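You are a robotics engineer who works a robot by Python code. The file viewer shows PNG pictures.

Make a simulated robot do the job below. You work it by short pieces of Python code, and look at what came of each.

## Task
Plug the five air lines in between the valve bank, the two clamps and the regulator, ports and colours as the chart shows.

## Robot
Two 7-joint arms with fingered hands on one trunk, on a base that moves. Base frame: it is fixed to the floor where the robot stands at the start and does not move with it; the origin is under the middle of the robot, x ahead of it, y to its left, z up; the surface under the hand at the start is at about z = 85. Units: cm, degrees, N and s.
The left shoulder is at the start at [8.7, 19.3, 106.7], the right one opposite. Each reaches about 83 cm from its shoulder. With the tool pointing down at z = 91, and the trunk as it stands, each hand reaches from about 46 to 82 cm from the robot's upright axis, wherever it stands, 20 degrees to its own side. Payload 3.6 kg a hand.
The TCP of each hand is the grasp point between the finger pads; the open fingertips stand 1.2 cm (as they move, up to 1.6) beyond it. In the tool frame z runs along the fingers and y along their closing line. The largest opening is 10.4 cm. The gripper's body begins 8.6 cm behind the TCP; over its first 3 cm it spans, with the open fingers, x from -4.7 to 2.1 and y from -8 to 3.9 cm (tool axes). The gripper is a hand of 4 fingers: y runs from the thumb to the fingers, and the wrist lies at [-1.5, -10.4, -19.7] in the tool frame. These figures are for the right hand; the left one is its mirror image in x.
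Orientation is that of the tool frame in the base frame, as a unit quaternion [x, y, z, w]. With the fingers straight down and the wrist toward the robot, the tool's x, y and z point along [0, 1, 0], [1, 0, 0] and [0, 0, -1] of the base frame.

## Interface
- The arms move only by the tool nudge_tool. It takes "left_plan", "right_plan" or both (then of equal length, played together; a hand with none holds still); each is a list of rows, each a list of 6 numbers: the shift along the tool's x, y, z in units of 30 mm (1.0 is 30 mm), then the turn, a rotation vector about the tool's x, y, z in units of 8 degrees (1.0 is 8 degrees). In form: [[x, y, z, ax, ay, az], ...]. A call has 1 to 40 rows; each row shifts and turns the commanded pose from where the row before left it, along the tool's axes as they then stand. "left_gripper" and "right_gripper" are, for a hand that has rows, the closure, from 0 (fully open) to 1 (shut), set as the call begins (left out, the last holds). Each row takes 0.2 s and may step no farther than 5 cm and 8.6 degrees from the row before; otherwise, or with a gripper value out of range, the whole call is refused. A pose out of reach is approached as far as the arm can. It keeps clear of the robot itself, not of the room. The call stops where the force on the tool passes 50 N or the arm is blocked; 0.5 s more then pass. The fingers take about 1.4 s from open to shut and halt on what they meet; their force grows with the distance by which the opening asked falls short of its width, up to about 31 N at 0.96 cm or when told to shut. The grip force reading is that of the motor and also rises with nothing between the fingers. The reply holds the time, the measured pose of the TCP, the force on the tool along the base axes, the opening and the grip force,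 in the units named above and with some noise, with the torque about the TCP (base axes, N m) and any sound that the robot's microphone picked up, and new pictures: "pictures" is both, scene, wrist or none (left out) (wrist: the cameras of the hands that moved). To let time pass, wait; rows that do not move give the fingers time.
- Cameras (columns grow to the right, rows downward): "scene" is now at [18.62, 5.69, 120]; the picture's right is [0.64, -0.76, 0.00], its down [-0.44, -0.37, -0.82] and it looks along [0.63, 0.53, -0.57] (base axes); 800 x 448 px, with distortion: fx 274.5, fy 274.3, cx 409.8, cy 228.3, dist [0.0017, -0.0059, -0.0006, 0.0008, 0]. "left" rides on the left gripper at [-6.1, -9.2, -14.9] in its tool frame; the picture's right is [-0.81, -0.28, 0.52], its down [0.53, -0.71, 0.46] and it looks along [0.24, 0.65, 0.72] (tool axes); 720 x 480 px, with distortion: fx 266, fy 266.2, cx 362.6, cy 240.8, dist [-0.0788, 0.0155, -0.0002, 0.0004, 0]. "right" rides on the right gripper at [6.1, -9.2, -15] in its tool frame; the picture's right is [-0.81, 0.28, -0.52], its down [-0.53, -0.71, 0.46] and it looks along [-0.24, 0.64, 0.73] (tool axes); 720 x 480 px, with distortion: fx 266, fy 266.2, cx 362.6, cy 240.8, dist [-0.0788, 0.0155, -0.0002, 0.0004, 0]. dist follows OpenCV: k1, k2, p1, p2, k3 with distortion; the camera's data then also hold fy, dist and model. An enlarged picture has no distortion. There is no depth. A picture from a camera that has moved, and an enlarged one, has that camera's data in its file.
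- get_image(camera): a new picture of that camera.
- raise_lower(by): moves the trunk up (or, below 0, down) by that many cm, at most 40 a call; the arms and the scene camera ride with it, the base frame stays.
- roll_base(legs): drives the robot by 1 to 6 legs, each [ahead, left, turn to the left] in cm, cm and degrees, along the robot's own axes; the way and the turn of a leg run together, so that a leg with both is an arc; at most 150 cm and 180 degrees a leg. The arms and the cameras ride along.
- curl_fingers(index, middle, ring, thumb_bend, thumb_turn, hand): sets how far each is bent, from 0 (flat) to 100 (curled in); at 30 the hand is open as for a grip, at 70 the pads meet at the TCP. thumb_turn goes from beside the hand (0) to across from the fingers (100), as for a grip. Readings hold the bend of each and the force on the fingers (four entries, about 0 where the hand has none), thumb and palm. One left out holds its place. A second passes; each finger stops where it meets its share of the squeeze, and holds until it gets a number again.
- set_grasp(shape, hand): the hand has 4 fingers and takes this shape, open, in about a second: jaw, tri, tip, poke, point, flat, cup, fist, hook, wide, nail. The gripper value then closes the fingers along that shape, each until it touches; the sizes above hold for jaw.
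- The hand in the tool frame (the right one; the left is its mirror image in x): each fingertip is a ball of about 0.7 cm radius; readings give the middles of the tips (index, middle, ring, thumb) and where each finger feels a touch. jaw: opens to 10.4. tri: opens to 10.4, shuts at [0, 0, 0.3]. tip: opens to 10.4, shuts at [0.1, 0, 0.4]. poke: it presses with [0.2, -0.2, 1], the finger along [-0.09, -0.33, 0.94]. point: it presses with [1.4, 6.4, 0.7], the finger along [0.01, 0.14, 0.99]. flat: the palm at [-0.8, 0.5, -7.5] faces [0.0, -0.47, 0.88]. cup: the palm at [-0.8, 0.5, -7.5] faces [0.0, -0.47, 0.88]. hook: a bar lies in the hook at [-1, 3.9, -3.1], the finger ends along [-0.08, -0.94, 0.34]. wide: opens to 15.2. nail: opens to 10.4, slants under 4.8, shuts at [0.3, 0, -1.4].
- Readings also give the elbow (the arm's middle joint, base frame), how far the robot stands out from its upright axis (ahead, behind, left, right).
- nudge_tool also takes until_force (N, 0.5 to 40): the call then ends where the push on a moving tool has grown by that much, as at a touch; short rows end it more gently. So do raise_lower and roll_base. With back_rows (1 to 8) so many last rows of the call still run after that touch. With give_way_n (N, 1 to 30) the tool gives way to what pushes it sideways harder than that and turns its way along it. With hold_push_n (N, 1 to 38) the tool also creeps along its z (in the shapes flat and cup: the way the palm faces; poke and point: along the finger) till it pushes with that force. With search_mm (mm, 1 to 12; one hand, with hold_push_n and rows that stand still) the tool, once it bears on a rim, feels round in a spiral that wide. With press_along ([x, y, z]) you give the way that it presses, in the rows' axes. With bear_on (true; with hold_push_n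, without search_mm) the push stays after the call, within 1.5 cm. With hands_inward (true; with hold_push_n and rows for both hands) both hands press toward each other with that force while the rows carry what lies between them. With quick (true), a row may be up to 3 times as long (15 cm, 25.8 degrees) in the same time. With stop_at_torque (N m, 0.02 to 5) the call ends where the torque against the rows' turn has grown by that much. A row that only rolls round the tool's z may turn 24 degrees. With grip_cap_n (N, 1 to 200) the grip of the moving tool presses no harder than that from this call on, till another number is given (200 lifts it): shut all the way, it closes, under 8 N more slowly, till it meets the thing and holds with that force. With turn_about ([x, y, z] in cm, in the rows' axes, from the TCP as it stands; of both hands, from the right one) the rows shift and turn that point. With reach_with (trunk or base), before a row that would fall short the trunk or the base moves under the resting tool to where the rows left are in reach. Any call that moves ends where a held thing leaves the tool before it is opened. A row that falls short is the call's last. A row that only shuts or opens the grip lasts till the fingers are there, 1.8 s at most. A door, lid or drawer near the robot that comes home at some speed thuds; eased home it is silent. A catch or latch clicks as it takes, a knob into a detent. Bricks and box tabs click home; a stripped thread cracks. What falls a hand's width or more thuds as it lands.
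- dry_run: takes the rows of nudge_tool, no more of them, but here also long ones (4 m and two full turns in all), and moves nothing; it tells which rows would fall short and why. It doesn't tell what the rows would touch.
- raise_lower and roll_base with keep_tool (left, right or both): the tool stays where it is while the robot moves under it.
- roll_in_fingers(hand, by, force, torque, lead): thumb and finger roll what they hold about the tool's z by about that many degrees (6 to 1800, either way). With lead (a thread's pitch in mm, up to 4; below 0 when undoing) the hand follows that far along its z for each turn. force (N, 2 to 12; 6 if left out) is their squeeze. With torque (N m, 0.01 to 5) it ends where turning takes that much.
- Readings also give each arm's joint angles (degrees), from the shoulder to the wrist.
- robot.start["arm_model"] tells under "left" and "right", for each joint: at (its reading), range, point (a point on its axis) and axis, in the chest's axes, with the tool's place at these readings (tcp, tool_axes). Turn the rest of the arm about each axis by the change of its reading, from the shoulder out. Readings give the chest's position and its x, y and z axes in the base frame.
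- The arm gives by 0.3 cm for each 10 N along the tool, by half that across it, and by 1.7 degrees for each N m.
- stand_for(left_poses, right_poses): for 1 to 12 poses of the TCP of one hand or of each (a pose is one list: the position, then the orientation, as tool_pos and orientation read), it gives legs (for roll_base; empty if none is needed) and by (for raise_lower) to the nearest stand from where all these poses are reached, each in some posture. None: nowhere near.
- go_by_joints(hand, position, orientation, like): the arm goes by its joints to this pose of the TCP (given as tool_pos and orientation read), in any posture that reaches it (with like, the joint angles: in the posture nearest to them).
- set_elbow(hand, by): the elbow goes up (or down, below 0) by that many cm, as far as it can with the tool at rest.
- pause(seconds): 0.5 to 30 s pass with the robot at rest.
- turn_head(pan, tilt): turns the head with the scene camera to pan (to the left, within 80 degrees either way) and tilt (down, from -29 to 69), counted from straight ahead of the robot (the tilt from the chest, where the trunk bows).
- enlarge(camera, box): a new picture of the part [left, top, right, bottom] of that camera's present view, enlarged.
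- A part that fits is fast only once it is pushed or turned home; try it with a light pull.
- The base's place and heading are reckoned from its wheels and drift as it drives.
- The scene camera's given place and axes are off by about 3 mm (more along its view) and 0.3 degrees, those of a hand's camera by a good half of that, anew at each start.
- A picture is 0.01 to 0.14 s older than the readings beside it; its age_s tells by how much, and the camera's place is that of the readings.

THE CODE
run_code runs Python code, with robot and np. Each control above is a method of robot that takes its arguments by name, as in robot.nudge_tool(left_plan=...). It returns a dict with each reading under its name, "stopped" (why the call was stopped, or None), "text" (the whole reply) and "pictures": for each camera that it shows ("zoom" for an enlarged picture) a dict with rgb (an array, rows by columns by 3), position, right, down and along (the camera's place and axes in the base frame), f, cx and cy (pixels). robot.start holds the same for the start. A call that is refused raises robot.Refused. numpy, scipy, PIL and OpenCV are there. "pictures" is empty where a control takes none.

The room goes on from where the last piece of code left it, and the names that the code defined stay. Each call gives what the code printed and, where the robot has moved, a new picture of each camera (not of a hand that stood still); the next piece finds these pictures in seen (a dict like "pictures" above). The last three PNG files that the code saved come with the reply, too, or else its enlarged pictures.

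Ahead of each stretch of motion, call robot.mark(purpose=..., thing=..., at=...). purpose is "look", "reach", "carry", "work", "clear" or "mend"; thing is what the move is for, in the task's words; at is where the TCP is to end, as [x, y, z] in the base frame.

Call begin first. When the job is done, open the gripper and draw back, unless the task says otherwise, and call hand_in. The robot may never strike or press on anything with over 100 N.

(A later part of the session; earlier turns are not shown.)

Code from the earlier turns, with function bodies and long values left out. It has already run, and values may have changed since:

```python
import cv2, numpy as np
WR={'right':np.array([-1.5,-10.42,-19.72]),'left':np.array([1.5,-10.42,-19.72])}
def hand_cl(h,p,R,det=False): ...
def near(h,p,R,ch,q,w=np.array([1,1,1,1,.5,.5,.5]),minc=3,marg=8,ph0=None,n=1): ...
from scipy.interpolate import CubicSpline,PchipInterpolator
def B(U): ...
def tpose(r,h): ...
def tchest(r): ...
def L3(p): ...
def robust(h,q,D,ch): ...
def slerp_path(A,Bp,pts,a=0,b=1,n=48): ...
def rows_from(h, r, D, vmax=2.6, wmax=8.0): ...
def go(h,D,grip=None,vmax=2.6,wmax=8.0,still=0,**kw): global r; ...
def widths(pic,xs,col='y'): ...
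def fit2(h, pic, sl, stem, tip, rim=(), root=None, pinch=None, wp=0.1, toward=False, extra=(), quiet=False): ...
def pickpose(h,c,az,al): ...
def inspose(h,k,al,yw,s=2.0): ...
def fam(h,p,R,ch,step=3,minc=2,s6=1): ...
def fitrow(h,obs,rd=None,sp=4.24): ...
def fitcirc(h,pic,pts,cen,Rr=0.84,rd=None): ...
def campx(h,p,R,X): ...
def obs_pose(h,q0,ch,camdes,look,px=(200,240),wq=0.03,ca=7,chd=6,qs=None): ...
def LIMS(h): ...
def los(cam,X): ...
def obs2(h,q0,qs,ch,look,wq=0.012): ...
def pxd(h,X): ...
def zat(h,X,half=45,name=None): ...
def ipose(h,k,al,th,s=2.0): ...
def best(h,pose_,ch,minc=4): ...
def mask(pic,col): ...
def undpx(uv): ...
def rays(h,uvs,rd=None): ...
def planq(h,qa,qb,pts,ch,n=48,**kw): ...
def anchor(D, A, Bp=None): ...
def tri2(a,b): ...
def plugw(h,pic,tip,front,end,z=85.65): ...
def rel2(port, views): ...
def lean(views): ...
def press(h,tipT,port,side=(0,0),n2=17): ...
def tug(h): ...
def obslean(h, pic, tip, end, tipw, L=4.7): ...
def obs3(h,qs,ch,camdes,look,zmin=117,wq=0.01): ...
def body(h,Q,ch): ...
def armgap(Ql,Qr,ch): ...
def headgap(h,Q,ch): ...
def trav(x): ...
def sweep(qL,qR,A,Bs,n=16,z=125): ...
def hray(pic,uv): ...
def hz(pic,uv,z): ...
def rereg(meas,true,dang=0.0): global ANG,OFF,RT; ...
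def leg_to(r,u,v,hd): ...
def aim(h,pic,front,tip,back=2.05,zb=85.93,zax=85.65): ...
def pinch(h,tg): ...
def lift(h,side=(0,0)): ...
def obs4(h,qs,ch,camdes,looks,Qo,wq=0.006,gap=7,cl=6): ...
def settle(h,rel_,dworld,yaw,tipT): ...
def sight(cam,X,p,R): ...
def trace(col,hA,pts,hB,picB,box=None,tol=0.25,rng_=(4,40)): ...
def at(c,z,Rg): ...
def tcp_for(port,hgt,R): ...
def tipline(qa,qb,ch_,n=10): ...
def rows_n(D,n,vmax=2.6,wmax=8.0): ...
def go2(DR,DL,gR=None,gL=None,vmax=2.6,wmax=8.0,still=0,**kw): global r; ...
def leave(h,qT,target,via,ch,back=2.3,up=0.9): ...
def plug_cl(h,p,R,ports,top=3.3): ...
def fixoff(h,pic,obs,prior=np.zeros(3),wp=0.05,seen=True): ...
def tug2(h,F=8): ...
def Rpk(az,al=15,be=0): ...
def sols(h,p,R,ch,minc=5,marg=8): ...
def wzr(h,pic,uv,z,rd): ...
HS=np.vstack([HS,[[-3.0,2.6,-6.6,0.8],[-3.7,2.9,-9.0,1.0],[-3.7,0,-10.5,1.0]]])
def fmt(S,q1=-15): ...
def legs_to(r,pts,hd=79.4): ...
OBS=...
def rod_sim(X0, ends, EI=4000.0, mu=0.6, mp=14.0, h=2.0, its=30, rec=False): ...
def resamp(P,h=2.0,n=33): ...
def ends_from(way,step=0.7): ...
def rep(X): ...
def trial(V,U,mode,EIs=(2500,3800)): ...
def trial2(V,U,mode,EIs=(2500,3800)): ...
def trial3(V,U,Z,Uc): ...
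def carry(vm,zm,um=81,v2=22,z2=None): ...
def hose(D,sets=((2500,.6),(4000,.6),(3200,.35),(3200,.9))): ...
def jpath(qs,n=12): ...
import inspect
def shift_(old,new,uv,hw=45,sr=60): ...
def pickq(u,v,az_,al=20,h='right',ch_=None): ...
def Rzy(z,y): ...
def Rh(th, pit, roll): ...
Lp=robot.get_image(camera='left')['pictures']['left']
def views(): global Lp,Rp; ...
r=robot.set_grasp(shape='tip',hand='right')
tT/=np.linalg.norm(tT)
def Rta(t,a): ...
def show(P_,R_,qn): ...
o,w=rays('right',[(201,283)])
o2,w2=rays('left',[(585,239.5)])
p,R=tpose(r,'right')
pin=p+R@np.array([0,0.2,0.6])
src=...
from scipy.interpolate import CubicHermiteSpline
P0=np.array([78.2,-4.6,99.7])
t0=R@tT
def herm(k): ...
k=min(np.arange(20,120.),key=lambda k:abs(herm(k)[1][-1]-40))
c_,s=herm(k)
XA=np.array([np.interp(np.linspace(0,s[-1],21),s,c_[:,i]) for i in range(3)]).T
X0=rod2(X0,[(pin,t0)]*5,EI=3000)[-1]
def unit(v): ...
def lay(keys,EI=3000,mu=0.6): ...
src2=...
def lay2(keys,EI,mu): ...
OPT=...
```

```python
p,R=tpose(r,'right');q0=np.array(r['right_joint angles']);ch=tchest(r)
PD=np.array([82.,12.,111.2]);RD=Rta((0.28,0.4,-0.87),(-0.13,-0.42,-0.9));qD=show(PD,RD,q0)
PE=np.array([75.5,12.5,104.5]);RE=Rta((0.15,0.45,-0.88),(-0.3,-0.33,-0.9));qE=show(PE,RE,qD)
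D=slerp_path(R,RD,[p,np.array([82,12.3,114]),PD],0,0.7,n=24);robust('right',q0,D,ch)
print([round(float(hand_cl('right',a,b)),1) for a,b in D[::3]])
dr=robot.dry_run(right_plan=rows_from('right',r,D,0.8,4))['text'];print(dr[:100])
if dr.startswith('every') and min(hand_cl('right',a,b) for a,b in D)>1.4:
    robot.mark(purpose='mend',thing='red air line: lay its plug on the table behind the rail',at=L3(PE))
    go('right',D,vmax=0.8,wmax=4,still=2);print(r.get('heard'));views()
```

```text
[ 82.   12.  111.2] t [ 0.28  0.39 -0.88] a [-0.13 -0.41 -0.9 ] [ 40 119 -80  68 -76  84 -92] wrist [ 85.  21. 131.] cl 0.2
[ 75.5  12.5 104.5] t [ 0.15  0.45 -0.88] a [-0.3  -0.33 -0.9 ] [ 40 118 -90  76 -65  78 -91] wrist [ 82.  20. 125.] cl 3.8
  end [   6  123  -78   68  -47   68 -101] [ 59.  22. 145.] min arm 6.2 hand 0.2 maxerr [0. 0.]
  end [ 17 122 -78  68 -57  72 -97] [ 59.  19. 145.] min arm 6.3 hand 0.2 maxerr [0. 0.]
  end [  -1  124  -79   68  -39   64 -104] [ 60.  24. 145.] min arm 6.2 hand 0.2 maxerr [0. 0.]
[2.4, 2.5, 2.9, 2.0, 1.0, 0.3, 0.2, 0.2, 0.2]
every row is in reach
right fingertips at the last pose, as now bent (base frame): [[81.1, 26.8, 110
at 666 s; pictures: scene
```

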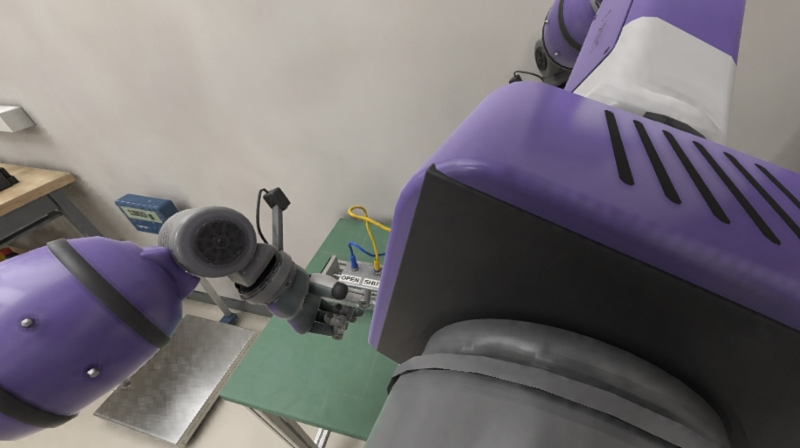

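```python
RD=Rta((0.3,0.42,-0.86),(0.0,-0.42,-0.9));qD=show(PD,RD,q0)
D=slerp_path(R,RD,[p,np.array([82,12.3,114]),PD],0,0.7,n=24);robust('right',q0,D,ch)
print([round(float(hand_cl('right',a,b)),1) for a,b in D[::3]])
dr=robot.dry_run(right_plan=rows_from('right',r,D,0.8,4))['text'];print(dr[:100])
if dr.startswith('every') and min(hand_cl('right',a,b) for a,b in D)>1.4:
    robot.mark(purpose='mend',thing='red air line: lay its plug on the table behind the rail',at=L3(PE))
    go('right',D,vmax=0.8,wmax=4,still=2);print(r.get('heard'));views()
```

```text
[ 82.   12.  111.2] t [ 0.3   0.42 -0.86] a [-0.   -0.43 -0.9 ] [ 45 124 -81  78 -84  79 -88] wrist [ 82.  22. 131.] cl 2.8
  end [  6 128 -80  78 -51  56 -98] [ 58.  22. 148.] min arm 7.0 hand 2.4 maxerr [0. 0.]
  end [ 17 127 -80  78 -62  62 -94] [ 58.  19. 147.] min arm 7.0 hand 2.4 maxerr [0. 0.]
  end [  -1  129  -80   78  -43   52 -102] [ 58.  25. 148.] min arm 7.0 hand 2.4 maxerr [0. 0.]
[2.4, 2.6, 3.0, 3.5, 3.2, 2.9, 2.8, 2.8, 2.8]
every row is in reach
right fingertips at the last pose, as now bent (base frame): [[81.3, 26.9, 110
t 668.6 stop None | p [ 82.27  12.05 111.07] F [ 0.  -0.5  0.3] open 0.0 ff 8.4 [0.0, 0.0, 0.1, 0.0, 0.0, 0.0]
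   idx [0.1  1.03 0.58] thb [ 0.08 -0.7   0.48] q [  7 128 -80  78 -52  56 -98] elb [ 58.  22. 148.]
None
at 669 s; pictures: scene, right, a.png, rr.png
```

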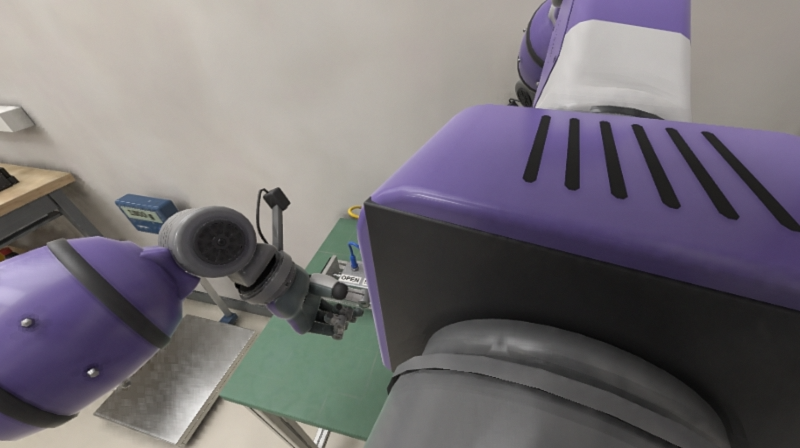

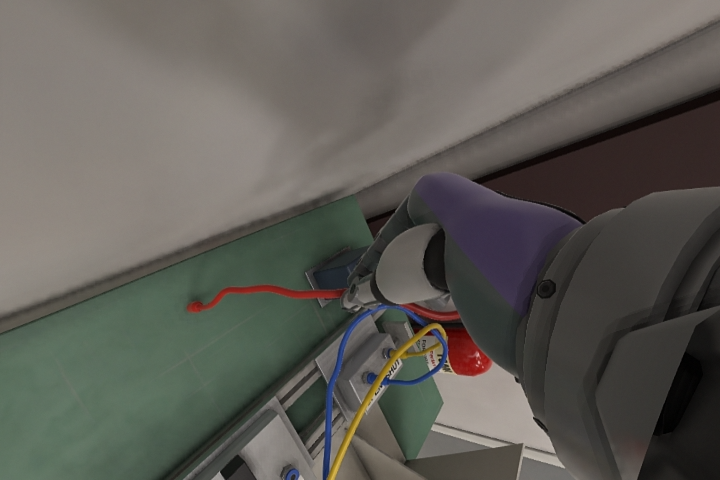

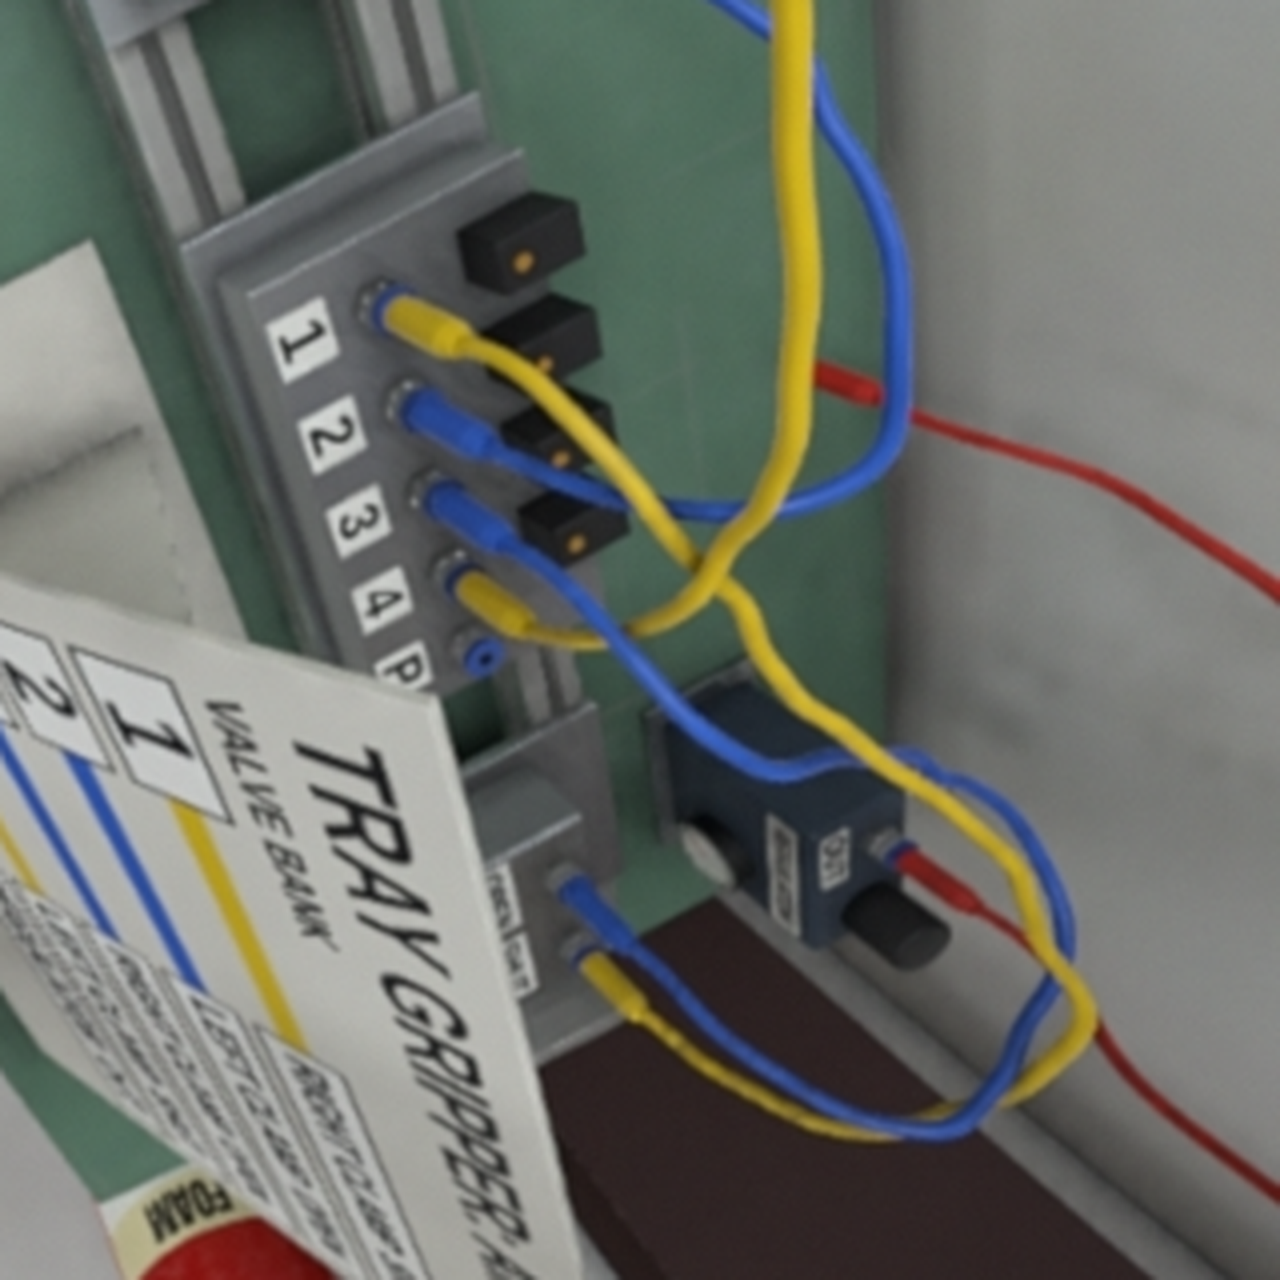

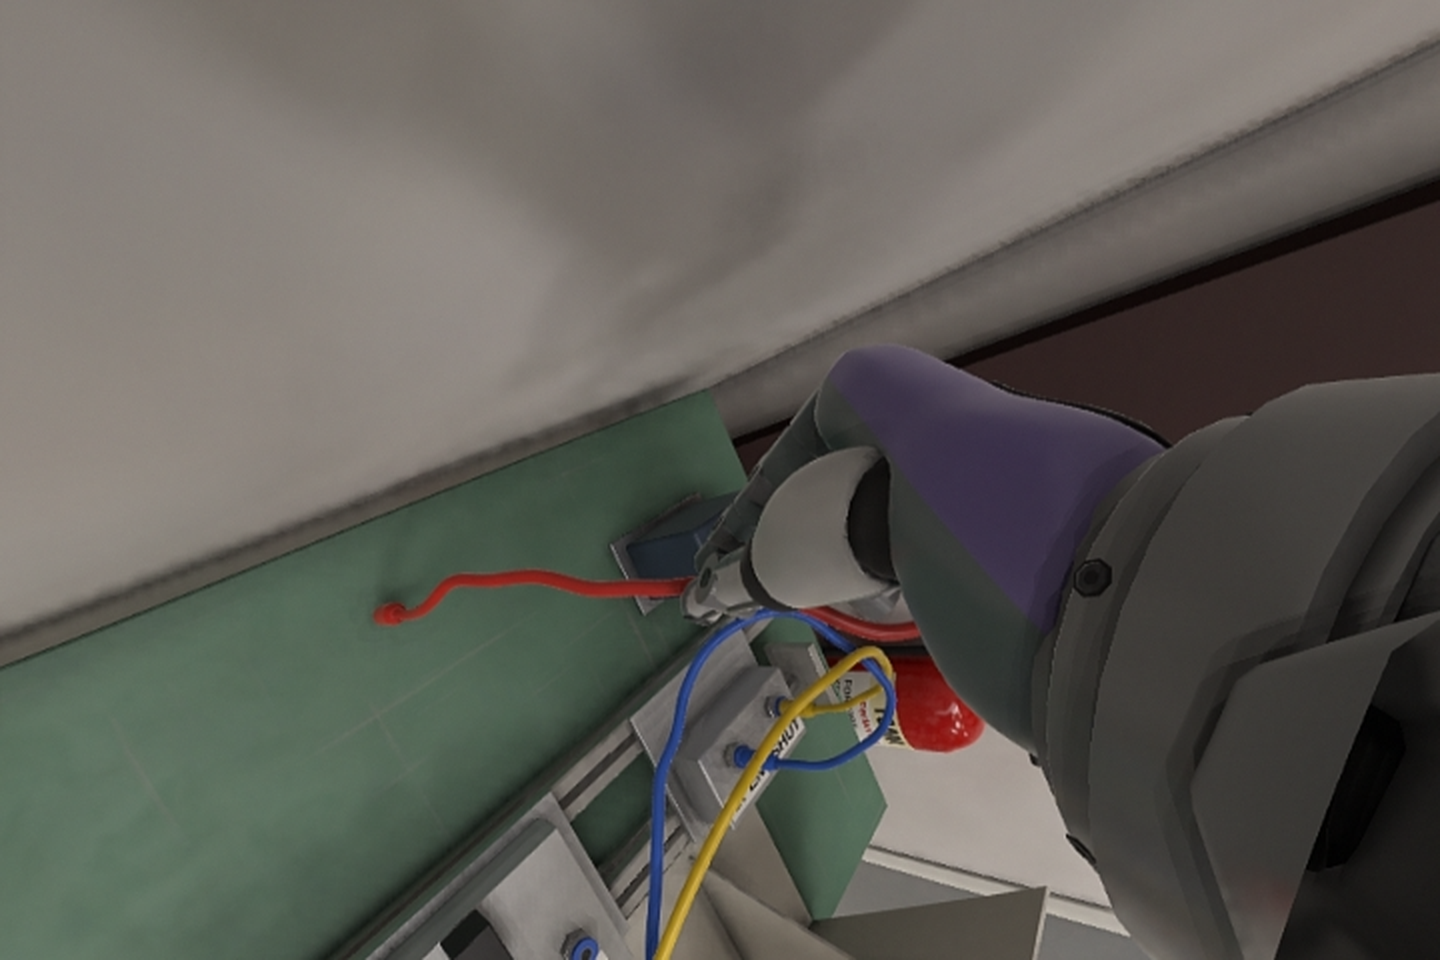

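```python
trace('r','right',[(193,307),(205,306),(215,299),(228,290),(250,289)],'left',Lp,rng_=(10,50),tol=0.3)
o,w=rays('right',[(190,309)]);o2,w2=rays('left',[(597,221)]);print('tip',tri2((o,w[0]),(o2,w2[0])))
```

```text
(193, 307) [array([84.8, 16.9, 87.9])]
(205, 306) [array([84.6, 16.7, 92.5])]
(215, 299) [array([85.1, 16.2, 95.3])]
(228, 290) [array([85.5, 15.6, 98.3])]
(250, 289) [array([ 85. ,  14.9, 101.4])]
tip (array([84.58, 16.81, 85.09]), np.float64(0.18785422784501954))
at 669 s; pictures: none, as the robot has not moved
```

```python
p,R=tpose(r,'right');q0=np.array(r['right_joint angles']);ch=tchest(r)
PE=np.array([75.3,13.,104.3]);RE=Rta((0.08,0.45,-0.89),(-0.28,-0.37,-0.89));qE=show(PE,RE,q0)
D=slerp_path(R,RE,[p,np.array([78.5,12.2,110.4]),np.array([76,12.7,107.6]),PE],0,0.8,n=24);robust('right',q0,D,ch)
print([round(float(hand_cl('right',a,b)),1) for a,b in D[::3]])
dr=robot.dry_run(right_plan=rows_from('right',r,D,0.9,4))['text'];print(dr[:100])
if dr.startswith('every') and min(hand_cl('right',a,b) for a,b in D)>1.4:
    go('right',D,vmax=0.9,wmax=4,still=2);print(r.get('heard'));views()
```

```text
[ 75.3  13.  104.3] t [ 0.08  0.45 -0.89] a [-0.28 -0.37 -0.88] [   5  120  -80   78  -45   63 -103] wrist [ 82.  21. 124.] cl 4.9
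  end [   8  119  -80   78  -47   64 -102] [ 60.  21. 144.] min arm 8.8 hand 3.3 maxerr [0. 0.]
  end [   6  119  -80   78  -46   63 -102] [ 60.  22. 144.] min arm 8.8 hand 3.3 maxerr [0. 0.]
  end [   9  119  -80   78  -48   65 -101] [ 60.  21. 143.] min arm 8.8 hand 3.3 maxerr [0. 0.]
[2.8, 4.0, 4.5, 4.5, 4.5, 4.5, 4.5, 4.8, 4.9]
every row is in reach
right fingertips at the last pose, as now bent (base frame): [[73.9, 26.4, 103
t 672.1 stop None | p [ 75.26  13.14 104.25] F [-0.2 -0.2  0. ] open 0.0 ff 8.0 [0.0, 0.0, 0.0, 0.0, 0.0, 0.0]
   idx [0.14 0.86 0.61] thb [ 0.08 -0.7   0.48] q [   8  119  -80   78  -47   64 -101] elb [ 60.  22. 144.]
None
at 672 s; pictures: scene, right, a.png, rr.png
```

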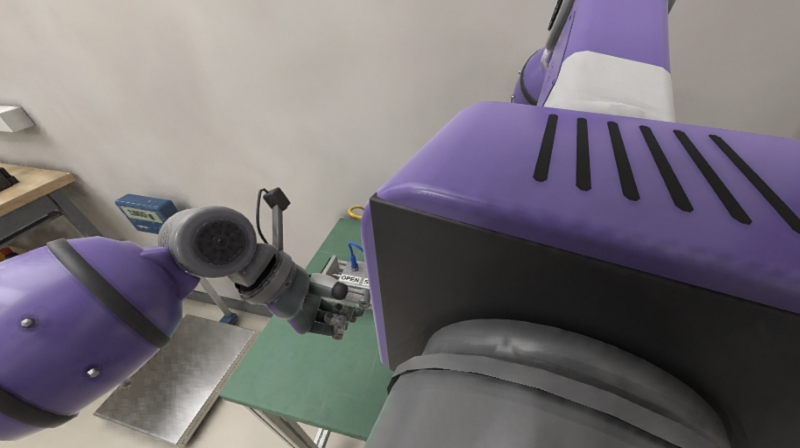

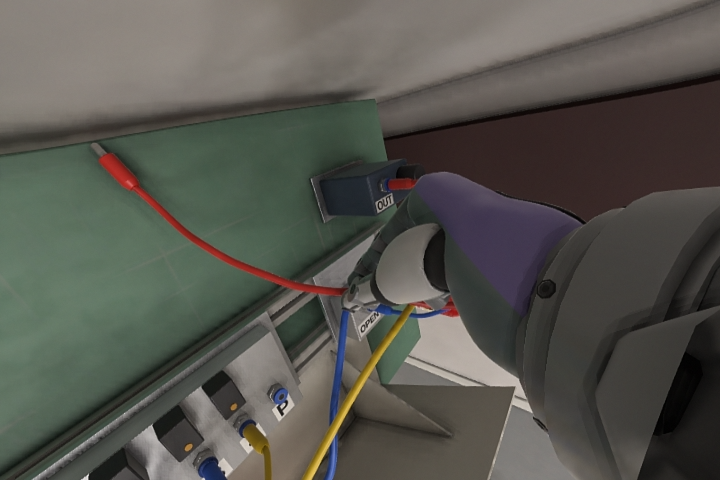

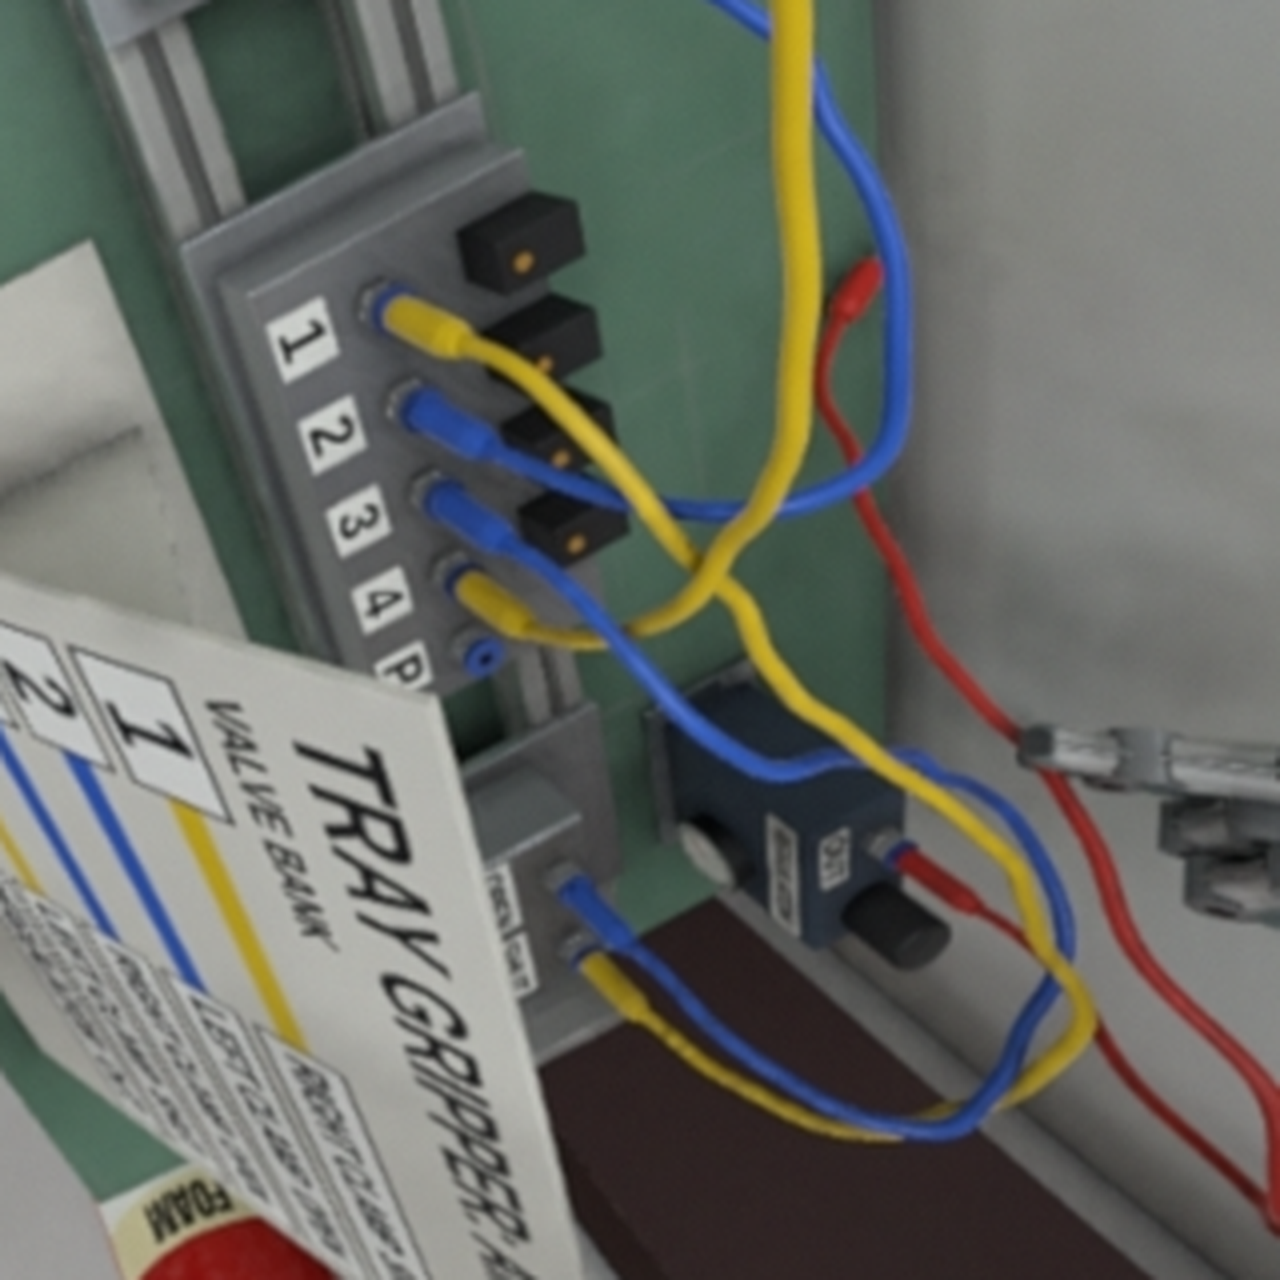

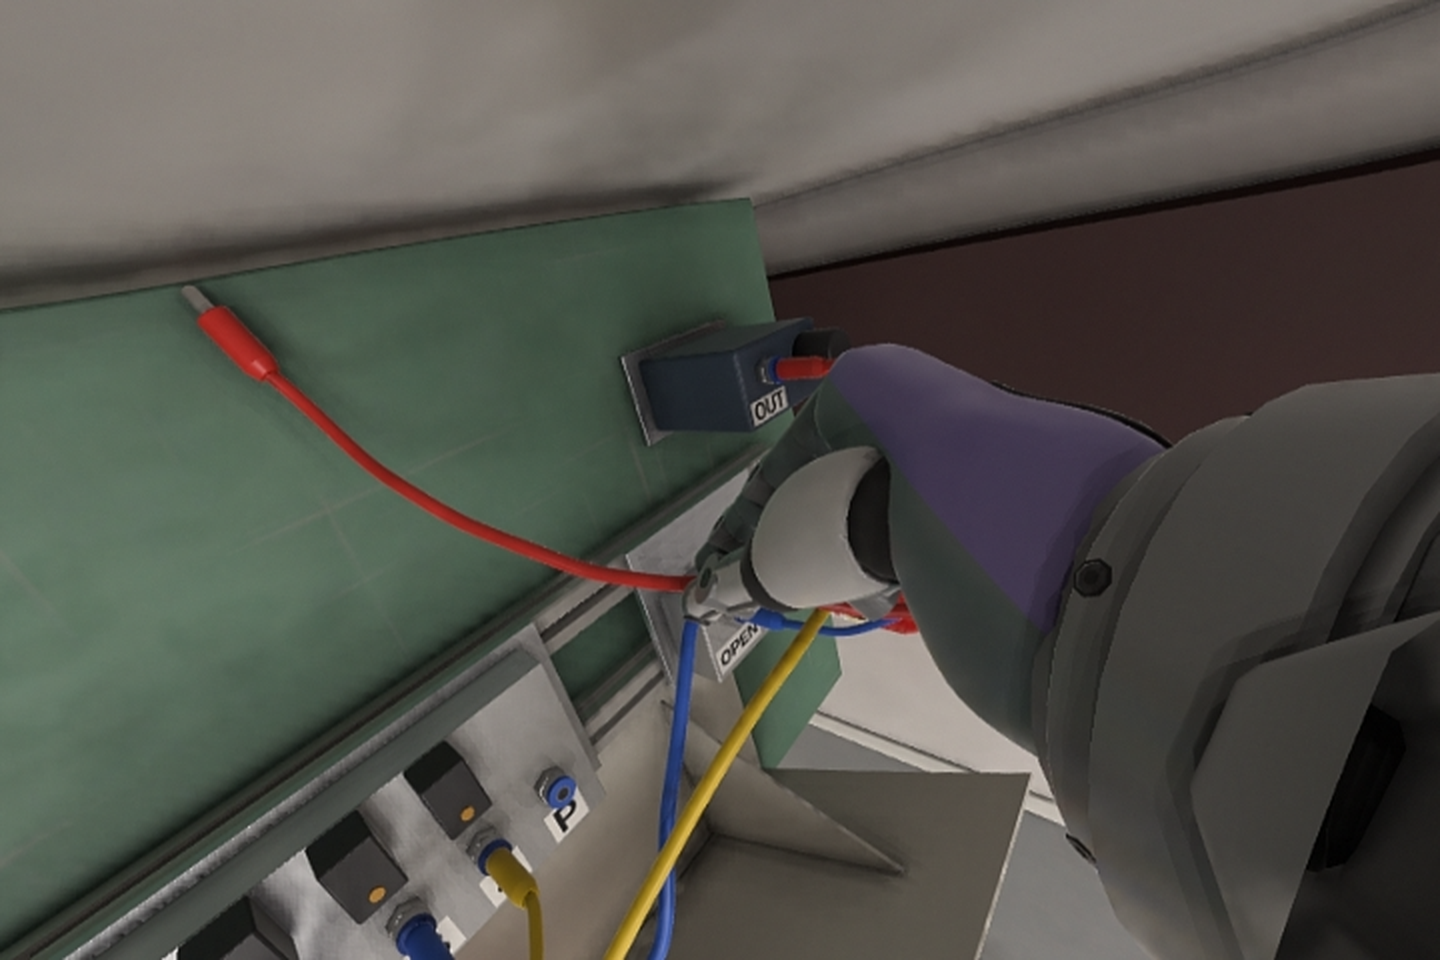

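```python
trace('r','right',[(134,187),(160,212),(190,237),(225,259),(270,277),(310,287)],'left',Lp,rng_=(10,50),tol=0.3)
for uv in[(95,146),(104,158),(134,187)]:
    o,w=rays('right',[uv]);print(uv,o+w[0]*(85.5-o[2])/w[0][2])
p,R=tpose(r,'right')
KEYS=[((82.2,12,110.5),(0.3,0.42,-0.86)),((78.5,12.2,109.8),(.2,.43,-.87)),((76,12.7,107),(.1,.45,-.89)),(tuple(p+R@np.array([0,.2,.6])),tuple(R@tT))]
for EI,mu in((3000,0.2),(3000,0.35),(5000,0.2),(5000,0.35),(8000,0.35),(8000,0.6)):
    s_,X2=lay2(KEYS,EI,mu);print(EI,mu,s_,np.round(X2[[6,11,16,21,26]]).astype(int).tolist())
```

```text
(134, 187) [array([85.8, 19.4, 86.7])]
(160, 212) [array([83.2, 18.7, 88.1])]
(190, 237) [array([80.8, 18. , 91. ])]
(225, 259) [array([78.6, 17.1, 94. ])]
(270, 277) [array([76.6, 15.6, 97.4])]
(310, 287) [array([ 75.4,  14.2, 100.1])]
(95, 146) [89.75 20.38 85.5 ]
(104, 158) [88.71 20.21 85.5 ]
(134, 187) [85.85 19.19 85.5 ]
3000 0.2 (87,25) az  37 -> (92,48) az  55 [[77, 3, 105], [75, 11, 100], [75, 18, 93], [78, 26, 88], [83, 35, 85]]
3000 0.35 (89,21) az  15 -> (92,23) az -17 [[76, 2, 107], [73, 11, 105], [69, 18, 100], [69, 24, 92], [76, 26, 86]]
5000 0.2 (84,28) az  55 -> (83,52) az  84 [[79, 2, 106], [79, 12, 103], [80, 20, 97], [81, 28, 91], [82, 37, 87]]
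5000 0.35 (87,26) az  38 -> (92,42) az  38 [[76, 1, 106], [72, 11, 104], [72, 18, 98], [74, 25, 91], [80, 32, 87]]
8000 0.35 (86,26) az  42 -> (89,50) az  78 [[79, 1, 107], [81, 11, 108], [83, 20, 103], [85, 28, 98], [86, 36, 92]]
8000 0.6 (84,21) az   6 -> (84,22) az -20 [[75, -1, 109], [71, 6, 112], [67, 15, 110], [67, 22, 103], [72, 25, 95]]
at 672 s; pictures: none, as the robot has not moved
```

```python
def run(Xs,a,keys,EI,mu):
    pins=[]
    for b in keys:
        b=(np.array(b[0],float),unit(b[1]));n=int(np.linalg.norm(b[0]-a[0])/1.2)+2
        pins+=[(a[0]+(b[0]-a[0])*f,unit(a[1]+(b[1]-a[1])*f)) for f in np.linspace(0,1,n)[1:]];a=b
    return rod2(Xs,pins,EI=EI,mu=mu,its=12)[-1]
fs=lambda X:'(%.0f,%.0f) az%4.0f'%(X[-1,0],X[-1,1],np.degrees(np.arctan2(*(X[-1]-X[-3])[[1,0]])))
Xnow=run(X0,(pin,t0),KEYS,3000,0.35);anow=(np.array(KEYS[-1][0]),np.array(KEYS[-1][1]));print(fs(Xnow))
OPT={'i80':[((78,17,107),(-.1,.7,-.7)),((80,23,104),(0,.8,-.6)),((80,24,95),(0,.8,-.6))],
'i82':[((78,17,107),(-.1,.7,-.7)),((82,23,104),(0,.8,-.6)),((82,25,92),(0,.85,-.5))],
'i78':[((77,17,107),(-.1,.7,-.7)),((78,24,104),(0,.8,-.6)),((79,25,94),(0.1,.8,-.6))],
'ii':[((75,11,109),(0,.3,-.95)),((72,14,106),(-.3,.5,-.8)),((72,16,102),(-.2,.6,-.8))]}
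for k_,v_ in OPT.items():
    for EI,mu in((2500,0.3),(3500,0.3),(3000,0.42)):
        X1=run(Xnow,anow,v_,EI,mu);X2=rod2(X1,[None]*16,EI=EI,mu=mu,its=20)[-1];print(k_,EI,mu,fs(X1),'->',fs(X2),np.round(X2[[6,11,16,21,26]]).astype(int).tolist())
```

```text
(89,21) az  15
i80 2500 0.3 (89,45) az  55 -> (90,47) az  54 [[77, 3, 105], [75, 11, 100], [74, 18, 93], [77, 25, 87], [81, 34, 85]]
i80 3500 0.3 (81,48) az  86 -> (81,52) az  94 [[80, 3, 105], [81, 11, 101], [82, 19, 94], [82, 27, 88], [82, 36, 86]]
i80 3000 0.42 (92,23) az -65 -> (92,27) az -10 [[76, 2, 106], [72, 11, 105], [69, 18, 99], [69, 24, 91], [76, 29, 86]]
i82 2500 0.3 (89,48) az  66 -> (89,51) az  72 [[77, 3, 104], [77, 12, 99], [78, 18, 92], [80, 27, 87], [84, 36, 85]]
i82 3500 0.3 (82,50) az  91 -> (81,52) az  98 [[81, 2, 105], [83, 11, 101], [84, 18, 94], [84, 26, 88], [83, 36, 86]]
i82 3000 0.42 (92,23) az -89 -> (92,28) az  -5 [[76, 2, 106], [73, 11, 105], [69, 18, 99], [69, 24, 91], [76, 28, 86]]
i78 2500 0.3 (88,47) az  62 -> (88,48) az  60 [[77, 3, 105], [75, 11, 100], [75, 18, 93], [76, 26, 87], [80, 35, 85]]
i78 3500 0.3 (80,49) az  90 -> (81,52) az  83 [[78, 3, 105], [77, 12, 101], [77, 19, 94], [78, 27, 88], [79, 37, 86]]
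i78 3000 0.42 (92,25) az -66 -> (92,35) az  24 [[76, 1, 107], [73, 10, 105], [70, 17, 98], [71, 23, 90], [77, 28, 86]]
ii 2500 0.3 (85,25) az  10 -> (92,41) az  39 [[76, 2, 106], [73, 11, 104], [71, 18, 97], [73, 24, 89], [79, 31, 86]]
ii 3500 0.3 (82,30) az  34 -> (89,47) az  55 [[76, 2, 106], [74, 11, 102], [73, 18, 95], [75, 26, 89], [80, 34, 86]]
ii 3000 0.42 (85,21) az  -8 -> (87,22) az -22 [[76, 1, 107], [73, 10, 108], [69, 19, 103], [68, 25, 96], [73, 27, 88]]
at 672 s; pictures: none, as the robot has not moved
```

```python
OPT={'A':[((78,14,112),(-.1,.65,-.75)),((81.5,26,108),(0,.85,-.5)),((82.5,25,92),(0,.9,-.45))],
'B':[((78,14,112),(-.1,.65,-.75)),((82,26,108),(0,.85,-.5)),((83.5,24,91),(0,.9,-.45))],
'C':[((78,14,112),(-.1,.65,-.75)),((81,26,108),(0.1,.85,-.5)),((81.5,26,92),(0.1,.9,-.45))]}
for k_,v_ in OPT.items():
    for EI,mu in((2200,0.3),(3500,0.3),(3000,0.42),(2500,0.6)):
        X1=run(Xnow,anow,v_,EI,mu);X2=rod2(X1,[None]*16,EI=EI,mu=mu,its=20)[-1];print(k_,EI,mu,fs(X1),'->',fs(X2),np.round(X2[[6,11,16,21,26]]).astype(int).tolist())
p,R=tpose(r,'right');q0=np.array(r['right_joint angles']);ch=tchest(r)
for P_,t,a in[((78,14,112.5),(-.1,.65,-.75),(-0.15,-0.2,-0.97)),((81.5,26,108.5),(0,.85,-.5),(-0.1,0.1,-1)),((82.5,25,92.5),(0,.9,-.45),(-0.05,0.17,-1)),((82.5,25,92.5),(0,.85,-.5),(0.0,0.1,-1)),((82.5,25,92.5),(0,.8,-.6),(0.0,0.0,-1))]:
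    show(P_,Rta(t,a),q0)
for v in(44,48):
  for az_ in(80,95):
    for be in(0,-7):
        Rg=Rpk(az_,20,be);tg=np.array([82,v,85.93])-Rg@np.array([0.28,-0.08,-1.45]);q=near('right',tg,Rg,ch,np.array([-19,93,-76,81,-54,-43,-122]))
        print(v,az_,be,None if q is None else np.round(q).astype(int),'wrist',np.round(tg+Rg@WR['right']),'cam',np.round(tg+Rg@HS[0,:3]))
```

```text
A 2200 0.3 (70,45) az 138 -> (70,46) az 132 [[83, 2, 104], [86, 9, 98], [87, 16, 91], [85, 25, 86], [80, 33, 85]]
A 3500 0.3 (82,50) az  93 -> (81,51) az 102 [[81, 2, 105], [84, 11, 101], [86, 18, 94], [86, 26, 88], [84, 35, 86]]
A 3000 0.42 (81,50) az  96 -> (80,50) az  99 [[82, 2, 105], [85, 10, 100], [86, 17, 93], [85, 25, 87], [83, 34, 85]]
A 2500 0.6 (75,46) az 147 -> (76,48) az 126 [[83, 2, 104], [87, 9, 99], [89, 16, 92], [88, 25, 87], [85, 34, 85]]
B 2200 0.3 (72,45) az 132 -> (72,46) az 128 [[83, 2, 104], [87, 9, 98], [88, 16, 91], [86, 24, 86], [82, 33, 85]]
B 3500 0.3 (82,49) az  94 -> (81,50) az 104 [[82, 2, 105], [85, 10, 101], [87, 17, 94], [87, 25, 88], [85, 34, 86]]
B 3000 0.42 (82,49) az  96 -> (81,49) az 100 [[82, 2, 105], [87, 9, 100], [88, 16, 93], [87, 24, 87], [84, 34, 85]]
B 2500 0.6 (75,47) az 121 -> (75,47) az 119 [[83, 2, 104], [87, 9, 99], [88, 16, 92], [86, 24, 87], [83, 33, 85]]
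C 2200 0.3 (69,45) az 152 -> (71,48) az 128 [[82, 3, 103], [85, 10, 98], [86, 17, 91], [85, 26, 86], [81, 35, 85]]
C 3500 0.3 (84,51) az  85 -> (84,52) az  86 [[79, 3, 105], [80, 12, 101], [81, 19, 94], [82, 27, 88], [83, 36, 86]]
C 3000 0.42 (83,51) az  89 -> (82,51) az  91 [[81, 2, 105], [84, 11, 100], [85, 17, 93], [84, 26, 87], [83, 35, 85]]
C 2500 0.6 (81,37) az-149 -> (83,47) az 120 [[84, 1, 104], [89, 8, 99], [91, 14, 92], [92, 23, 87], [90, 33, 85]]
[ 78.   14.  112.5] t [-0.1   0.66 -0.74] a [-0.15 -0.21 -0.97] [  20  131  -84   79  -44   61 -130] wrist [ 81.  19. 134.] cl 6.1
[ 81.5  26.  108.5] t [-0.    0.86 -0.51] a [-0.1   0.1  -0.99] [  23  122  -75   73  -35   58 -124] wrist [ 84.  24. 131.] cl 3.4
[82.5 25.  92.5] t [-0.    0.89 -0.45] a [-0.05  0.17 -0.98] [  15  102  -82   62  -20   39 -139] wrist [ 84.  21. 115.] cl 2.7
[82.5 25.  92.5] t [ 0.    0.86 -0.51] a [ 0.    0.1  -0.99] [  14  104  -80   68  -31   35 -130] wrist [ 82.  23. 115.] cl 2.8
[82.5 25.  92.5] t [-0.   0.8 -0.6] a [ 0. -0. -1.] [  14  103  -75   68  -48   39 -116] wrist [ 82.  25. 115.] cl 2.8
44 80 0 [  1  83 -44  82  19 -37 148] wrist [ 70.  38. 102.] cam [ 72.  46. 102.]
44 80 -7 [  1  81 -44  84   9 -45 153] wrist [ 69.  38. 101.] cam [ 70.  47. 100.]
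44 95 0 [ -29   69    4   79 -156   27  -73] wrist [ 72.  35. 102.] cam [ 72.  44. 102.]
44 95 -7 [ -2  84 -46  82  -7 -31 161] wrist [ 70.  35. 101.] cam [ 70.  44. 100.]
48 80 0 [  6  77 -38  79  23 -41 134] wrist [ 70.  42. 102.] cam [ 72.  50. 102.]
48 80 -7 [  4  74 -36  81  12 -48 140] wrist [ 69.  42. 101.] cam [ 70.  51. 100.]
48 95 0 [ -11   74  -16   76 -156   28  -66] wrist [ 72.  39. 102.] cam [ 72.  48. 102.]
48 95 -7 [ -1  78 -36  79   3 -32 141] wrist [ 70.  39. 101.] cam [ 70.  48. 100.]
at 672 s; pictures: none, as the robot has not moved
```

```python
import time
def resamp(Pts):
    c_=CubicSpline(np.r_[0,np.cumsum(np.linalg.norm(np.diff(Pts,axis=0),axis=1))],Pts);t=np.linspace(0,c_.x[-1],400);c_=c_(t);s=np.r_[0,np.cumsum(np.linalg.norm(np.diff(c_,axis=0),axis=1))]
    print('len %.1f'%s[-1]);return np.vstack([P0-[0,0,2],np.array([np.interp(np.linspace(0,s[-1],34),s,c_[:,i]) for i in range(3)]).T])
Xii=resamp(np.array([[78.2,-4.6,99.7],[77.8,-4,105],[75.5,1,110],[72.5,10,107],[70,18,102],[70,23.5,95],[73.5,22,87.5],[77.8,16,85.6],[81.7,12.8,85.6],[85.8,10.2,85.6]]))
for EI,mu in((2200,0.3),(3000,0.35),(3000,0.45),(3000,0.6),(2000,0.6)):
    t1=time.time();X2=rod2(Xii,[None]*16,EI=EI,mu=mu,its=20)[-1];print(EI,mu,fs(X2),np.round(X2[[6,11,16,21,26]]).astype(int).tolist(),'%.1fs'%(time.time()-t1))
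Lp_=Lp
print(np.round(Xnow[2::3],0).astype(int).tolist())
for X in Xnow[2::3]: print(np.round((pxd('left',X)-[400,130])*4),end=' ')
```

```text
len 68.6
2200 0.3 (86,9) az -45 [[76, 2, 106], [73, 11, 106], [69, 19, 101], [68, 24, 92], [74, 20, 86]] 0.7s
3000 0.35 (85,9) az -46 [[76, 1, 107], [72, 10, 107], [69, 19, 103], [69, 23, 94], [74, 21, 87]] 0.6s
3000 0.45 (85,10) az -44 [[76, 1, 107], [72, 10, 108], [69, 19, 103], [69, 23, 94], [74, 20, 87]] 0.7s
3000 0.6 (85,10) az -41 [[76, 1, 107], [72, 10, 108], [69, 19, 103], [69, 23, 95], [74, 20, 87]] 0.7s
2000 0.6 (85,10) az -39 [[76, 2, 106], [73, 11, 106], [69, 19, 102], [68, 24, 93], [74, 20, 86]] 0.5s
[[78, -5, 102], [78, -5, 108], [77, -4, 113], [75, 0, 117], [74, 6, 115], [74, 10, 111], [75, 12, 106], [75, 15, 100], [77, 17, 95], [81, 19, 90], [86, 20, 87]]
[1029.  962.] [1201. 1103.] [1444. 1281.] [1692. 1408.] [1596. 1260.] [1318. 1007.] [1107.  814.] [956. 661.] [862. 528.] [829. 411.] [843. 309.]
at 672 s; pictures: none, as the robot has not moved
```

```python
OPT={'A':[((77,9,111),(.1,.2,-.97)),((79,8,111),(.2,0,-.97)),((75,14,108),(.1,0,-1)),((72.5,19,103),(0,.4,-.9))],
'B':[((77,9,111),(.1,.2,-.97)),((80,9,111),(.1,0,-1)),((75,15,108),(.1,0,-1)),((72.5,20,103),(0,.3,-.95))],
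'C':[((77,8,111),(.1,.2,-.97)),((79,6,111),(.1,0.1,-1)),((75,13,108),(0,.2,-1)),((72.5,19,103),(0,.4,-.9))],
'D':[((76,8,112),(0,.4,-.9)),((79,5,111),(0,0.4,-.9)),((75,13,108),(0,.3,-.95)),((72.5,19,103),(0,.45,-.9))],
'E':[((76,8,112),(0,.3,-.95)),((78,7,111),(0.1,0.2,-.95)),((74,15,107),(0.1,.1,-1)),((72,20,101),(0.1,.3,-.95))]}
for k_,v_ in OPT.items():
    for EI,mu in((2200,0.3),(3800,0.3),(3000,0.36),(3000,0.5)):
        Xa=run(Xnow,anow,v_[:2],EI,mu);X1=run(Xa,(np.array(v_[1][0],float),unit(v_[1][1])),v_[2:],EI,mu);X2=rod2(X1,[None]*12,EI=EI,mu=mu,its=20)[-1];print(k_,EI,mu,np.round(Xa[-1]),fs(X1),'->',fs(X2),np.round(X2[[11,16,21,26]]).astype(int).tolist())
```

```text
A 2200 0.3 [80. 11. 85.] (82,9) az -56 -> (82,9) az -53 [[73, 11, 106], [69, 19, 102], [68, 24, 94], [73, 21, 86]]
A 3800 0.3 [81. 11. 85.] (84,11) az -48 -> (84,11) az -49 [[72, 10, 109], [69, 18, 105], [69, 23, 96], [74, 22, 88]]
A 3000 0.36 [80. 11. 85.] (82,9) az -56 -> (83,9) az -54 [[72, 10, 108], [69, 19, 104], [69, 24, 95], [73, 21, 87]]
A 3000 0.5 [81. 11. 85.] (81,10) az -58 -> (81,10) az -55 [[72, 10, 108], [69, 19, 104], [68, 24, 96], [72, 23, 87]]
B 2200 0.3 [79. 12. 85.] (82,9) az -56 -> (82,9) az -54 [[73, 11, 106], [69, 19, 102], [68, 24, 94], [73, 21, 86]]
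B 3800 0.3 [79. 12. 85.] (84,10) az -48 -> (84,10) az -49 [[72, 10, 109], [69, 18, 105], [69, 23, 96], [73, 22, 88]]
B 3000 0.36 [79. 12. 85.] (82,9) az -56 -> (82,9) az -54 [[72, 10, 108], [69, 19, 104], [68, 24, 95], [73, 21, 87]]
B 3000 0.5 [80. 12. 85.] (81,11) az -56 -> (81,11) az -53 [[72, 10, 108], [69, 19, 105], [68, 24, 97], [71, 23, 88]]
C 2200 0.3 [79. 10. 85.] (81,8) az -61 -> (81,8) az -57 [[73, 11, 106], [69, 20, 102], [68, 24, 94], [72, 21, 86]]
C 3800 0.3 [80. 10. 85.] (82,9) az -58 -> (82,8) az -55 [[72, 10, 109], [69, 18, 105], [69, 23, 96], [73, 21, 88]]
C 3000 0.36 [79. 10. 85.] (81,8) az -62 -> (81,8) az -57 [[72, 10, 108], [69, 19, 104], [68, 24, 96], [72, 21, 87]]
C 3000 0.5 [80. 10. 85.] (80,9) az -64 -> (80,10) az -59 [[72, 10, 108], [69, 19, 104], [68, 25, 96], [72, 22, 88]]
D 2200 0.3 [79. 10. 86.] (80,9) az -64 -> (80,9) az -60 [[72, 11, 106], [69, 20, 102], [68, 25, 94], [72, 22, 86]]
D 3800 0.3 [79. 11. 86.] (81,9) az -60 -> (82,9) az -55 [[72, 10, 109], [69, 18, 105], [68, 23, 97], [72, 21, 88]]
D 3000 0.36 [79. 10. 86.] (80,9) az -64 -> (80,9) az -57 [[72, 10, 108], [69, 19, 104], [68, 24, 96], [72, 22, 87]]
D 3000 0.5 [79. 10. 86.] (79,10) az -66 -> (80,10) az -59 [[72, 10, 108], [69, 19, 105], [68, 25, 97], [71, 23, 88]]
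E 2200 0.3 [78. 10. 85.] (81,7) az -65 -> (81,7) az -61 [[73, 11, 106], [69, 19, 102], [68, 24, 93], [73, 20, 86]]
E 3800 0.3 [78. 11. 85.] (82,7) az -60 -> (83,7) az -56 [[72, 10, 108], [69, 18, 104], [69, 23, 95], [73, 20, 87]]
E 3000 0.36 [78. 10. 85.] (81,7) az -64 -> (82,7) az -59 [[72, 10, 108], [69, 19, 103], [69, 23, 95], [73, 20, 87]]
E 3000 0.5 [78. 10. 85.] (80,8) az -68 -> (80,8) az -60 [[72, 10, 108], [69, 19, 104], [68, 24, 96], [72, 21, 87]]
at 672 s; pictures: none, as the robot has not moved
```

```python
OPT={'F':[((76,11,110),(.1,.3,-.95)),((79,11,111),(.15,.15,-.97)),((75,15,108),(.1,.2,-1)),((72.5,18,103),(0,.45,-.9))],
'G':[((76,10,110),(.1,.35,-.93)),((78.5,9.5,111),(.2,.35,-.92)),((75,15,108),(.1,.3,-.95)),((72.5,18,103),(0,.45,-.9))],
'H':[((75.5,9,108),(.1,.35,-.93)),((76,7,110),(.15,.3,-.95)),((74.5,14,108),(.1,.3,-.95)),((72.5,18,103),(0,.45,-.9))],
'I':[((75.5,11,108),(.1,.35,-.93)),((76,10,109.5),(.15,.25,-.95)),((74,15,107.5),(.1,.2,-.97)),((72.5,18,103),(0,.35,-.93))],
'J':[((76,10,110),(.1,.35,-.93)),((80,10,111),(.2,.35,-.92)),((75.5,15,108),(.1,.3,-.95)),((72.5,17,103),(0,.45,-.9))]}
for k_,v_ in OPT.items():
    for EI,mu in((2200,0.3),(3800,0.3),(3000,0.36),(3000,0.5)):
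        Xa=run(Xnow,anow,v_[:2],EI,mu);X1=run(Xa,(np.array(v_[1][0],float),unit(v_[1][1])),v_[2:],EI,mu);X2=rod2(X1,[None]*12,EI=EI,mu=mu,its=20)[-1];print(k_,EI,mu,np.round(Xa[-1]),fs(X1),'->',fs(X2),np.round(X2[[11,16,21,26]]).astype(int).tolist())
```

```text
F 2200 0.3 [81. 14. 85.] (85,13) az -39 -> (86,12) az -42 [[73, 11, 106], [69, 19, 102], [68, 24, 94], [74, 23, 86]]
F 3800 0.3 [81. 14. 85.] (86,13) az -36 -> (91,14) az -35 [[72, 10, 108], [70, 18, 103], [71, 23, 95], [77, 22, 87]]
F 3000 0.36 [81. 14. 85.] (85,13) az -40 -> (85,13) az -44 [[72, 10, 108], [69, 19, 104], [68, 24, 95], [73, 23, 87]]
F 3000 0.5 [81. 14. 85.] (82,14) az -48 -> (82,14) az -50 [[72, 10, 108], [69, 19, 105], [68, 25, 97], [71, 25, 88]]
G 2200 0.3 [81. 13. 86.] (84,12) az -45 -> (84,11) az -47 [[73, 11, 106], [69, 19, 102], [68, 25, 94], [73, 23, 86]]
G 3800 0.3 [81. 15. 86.] (86,14) az -35 -> (92,15) az -32 [[72, 10, 108], [70, 18, 103], [71, 23, 94], [78, 22, 87]]
G 3000 0.36 [81. 14. 86.] (84,13) az -42 -> (85,13) az -45 [[72, 10, 108], [69, 19, 104], [68, 24, 96], [73, 23, 87]]
G 3000 0.5 [81. 14. 86.] (82,14) az -48 -> (82,13) az -49 [[72, 10, 108], [69, 19, 105], [68, 25, 97], [71, 24, 88]]
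H 2200 0.3 [80. 14. 85.] (87,19) az -13 -> (92,20) az -26 [[72, 11, 104], [69, 18, 99], [69, 24, 91], [77, 26, 86]]
H 3800 0.3 [79. 14. 85.] (88,23) az   2 -> (92,27) az  -4 [[73, 10, 107], [70, 18, 102], [70, 24, 94], [76, 27, 87]]
H 3000 0.36 [80. 15. 86.] (86,15) az -31 -> (86,15) az -38 [[72, 10, 108], [69, 19, 103], [68, 24, 95], [74, 24, 87]]
H 3000 0.5 [80. 14. 85.] (81,14) az -52 -> (81,14) az -50 [[72, 10, 108], [69, 19, 105], [67, 25, 98], [71, 25, 89]]
I 2200 0.3 [81. 18. 85.] (87,22) az  -1 -> (92,23) az -21 [[72, 11, 105], [69, 18, 99], [69, 24, 91], [76, 27, 86]]
I 3800 0.3 [81. 18. 85.] (87,24) az   9 -> (92,41) az  38 [[73, 10, 105], [71, 18, 98], [74, 24, 91], [79, 31, 86]]
I 3000 0.36 [81. 18. 85.] (88,22) az  -1 -> (92,24) az -12 [[73, 10, 106], [69, 17, 100], [69, 23, 92], [76, 26, 86]]
I 3000 0.5 [81. 18. 85.] (86,18) az -20 -> (86,18) az -33 [[72, 10, 108], [69, 19, 104], [68, 25, 96], [72, 25, 88]]
J 2200 0.3 [82. 14. 86.] (86,13) az -35 -> (86,13) az -41 [[73, 11, 106], [69, 19, 102], [68, 24, 94], [74, 23, 86]]
J 3800 0.3 [83. 15. 86.] (87,15) az -25 -> (92,16) az -31 [[72, 10, 108], [70, 18, 103], [71, 23, 94], [78, 23, 87]]
J 3000 0.36 [83. 15. 86.] (86,14) az -32 -> (86,14) az -40 [[72, 10, 108], [69, 19, 103], [68, 24, 95], [74, 23, 87]]
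J 3000 0.5 [83. 15. 86.] (84,14) az -38 -> (84,14) az -42 [[72, 10, 108], [69, 19, 104], [68, 24, 96], [72, 24, 88]]
at 672 s; pictures: none, as the robot has not moved
```

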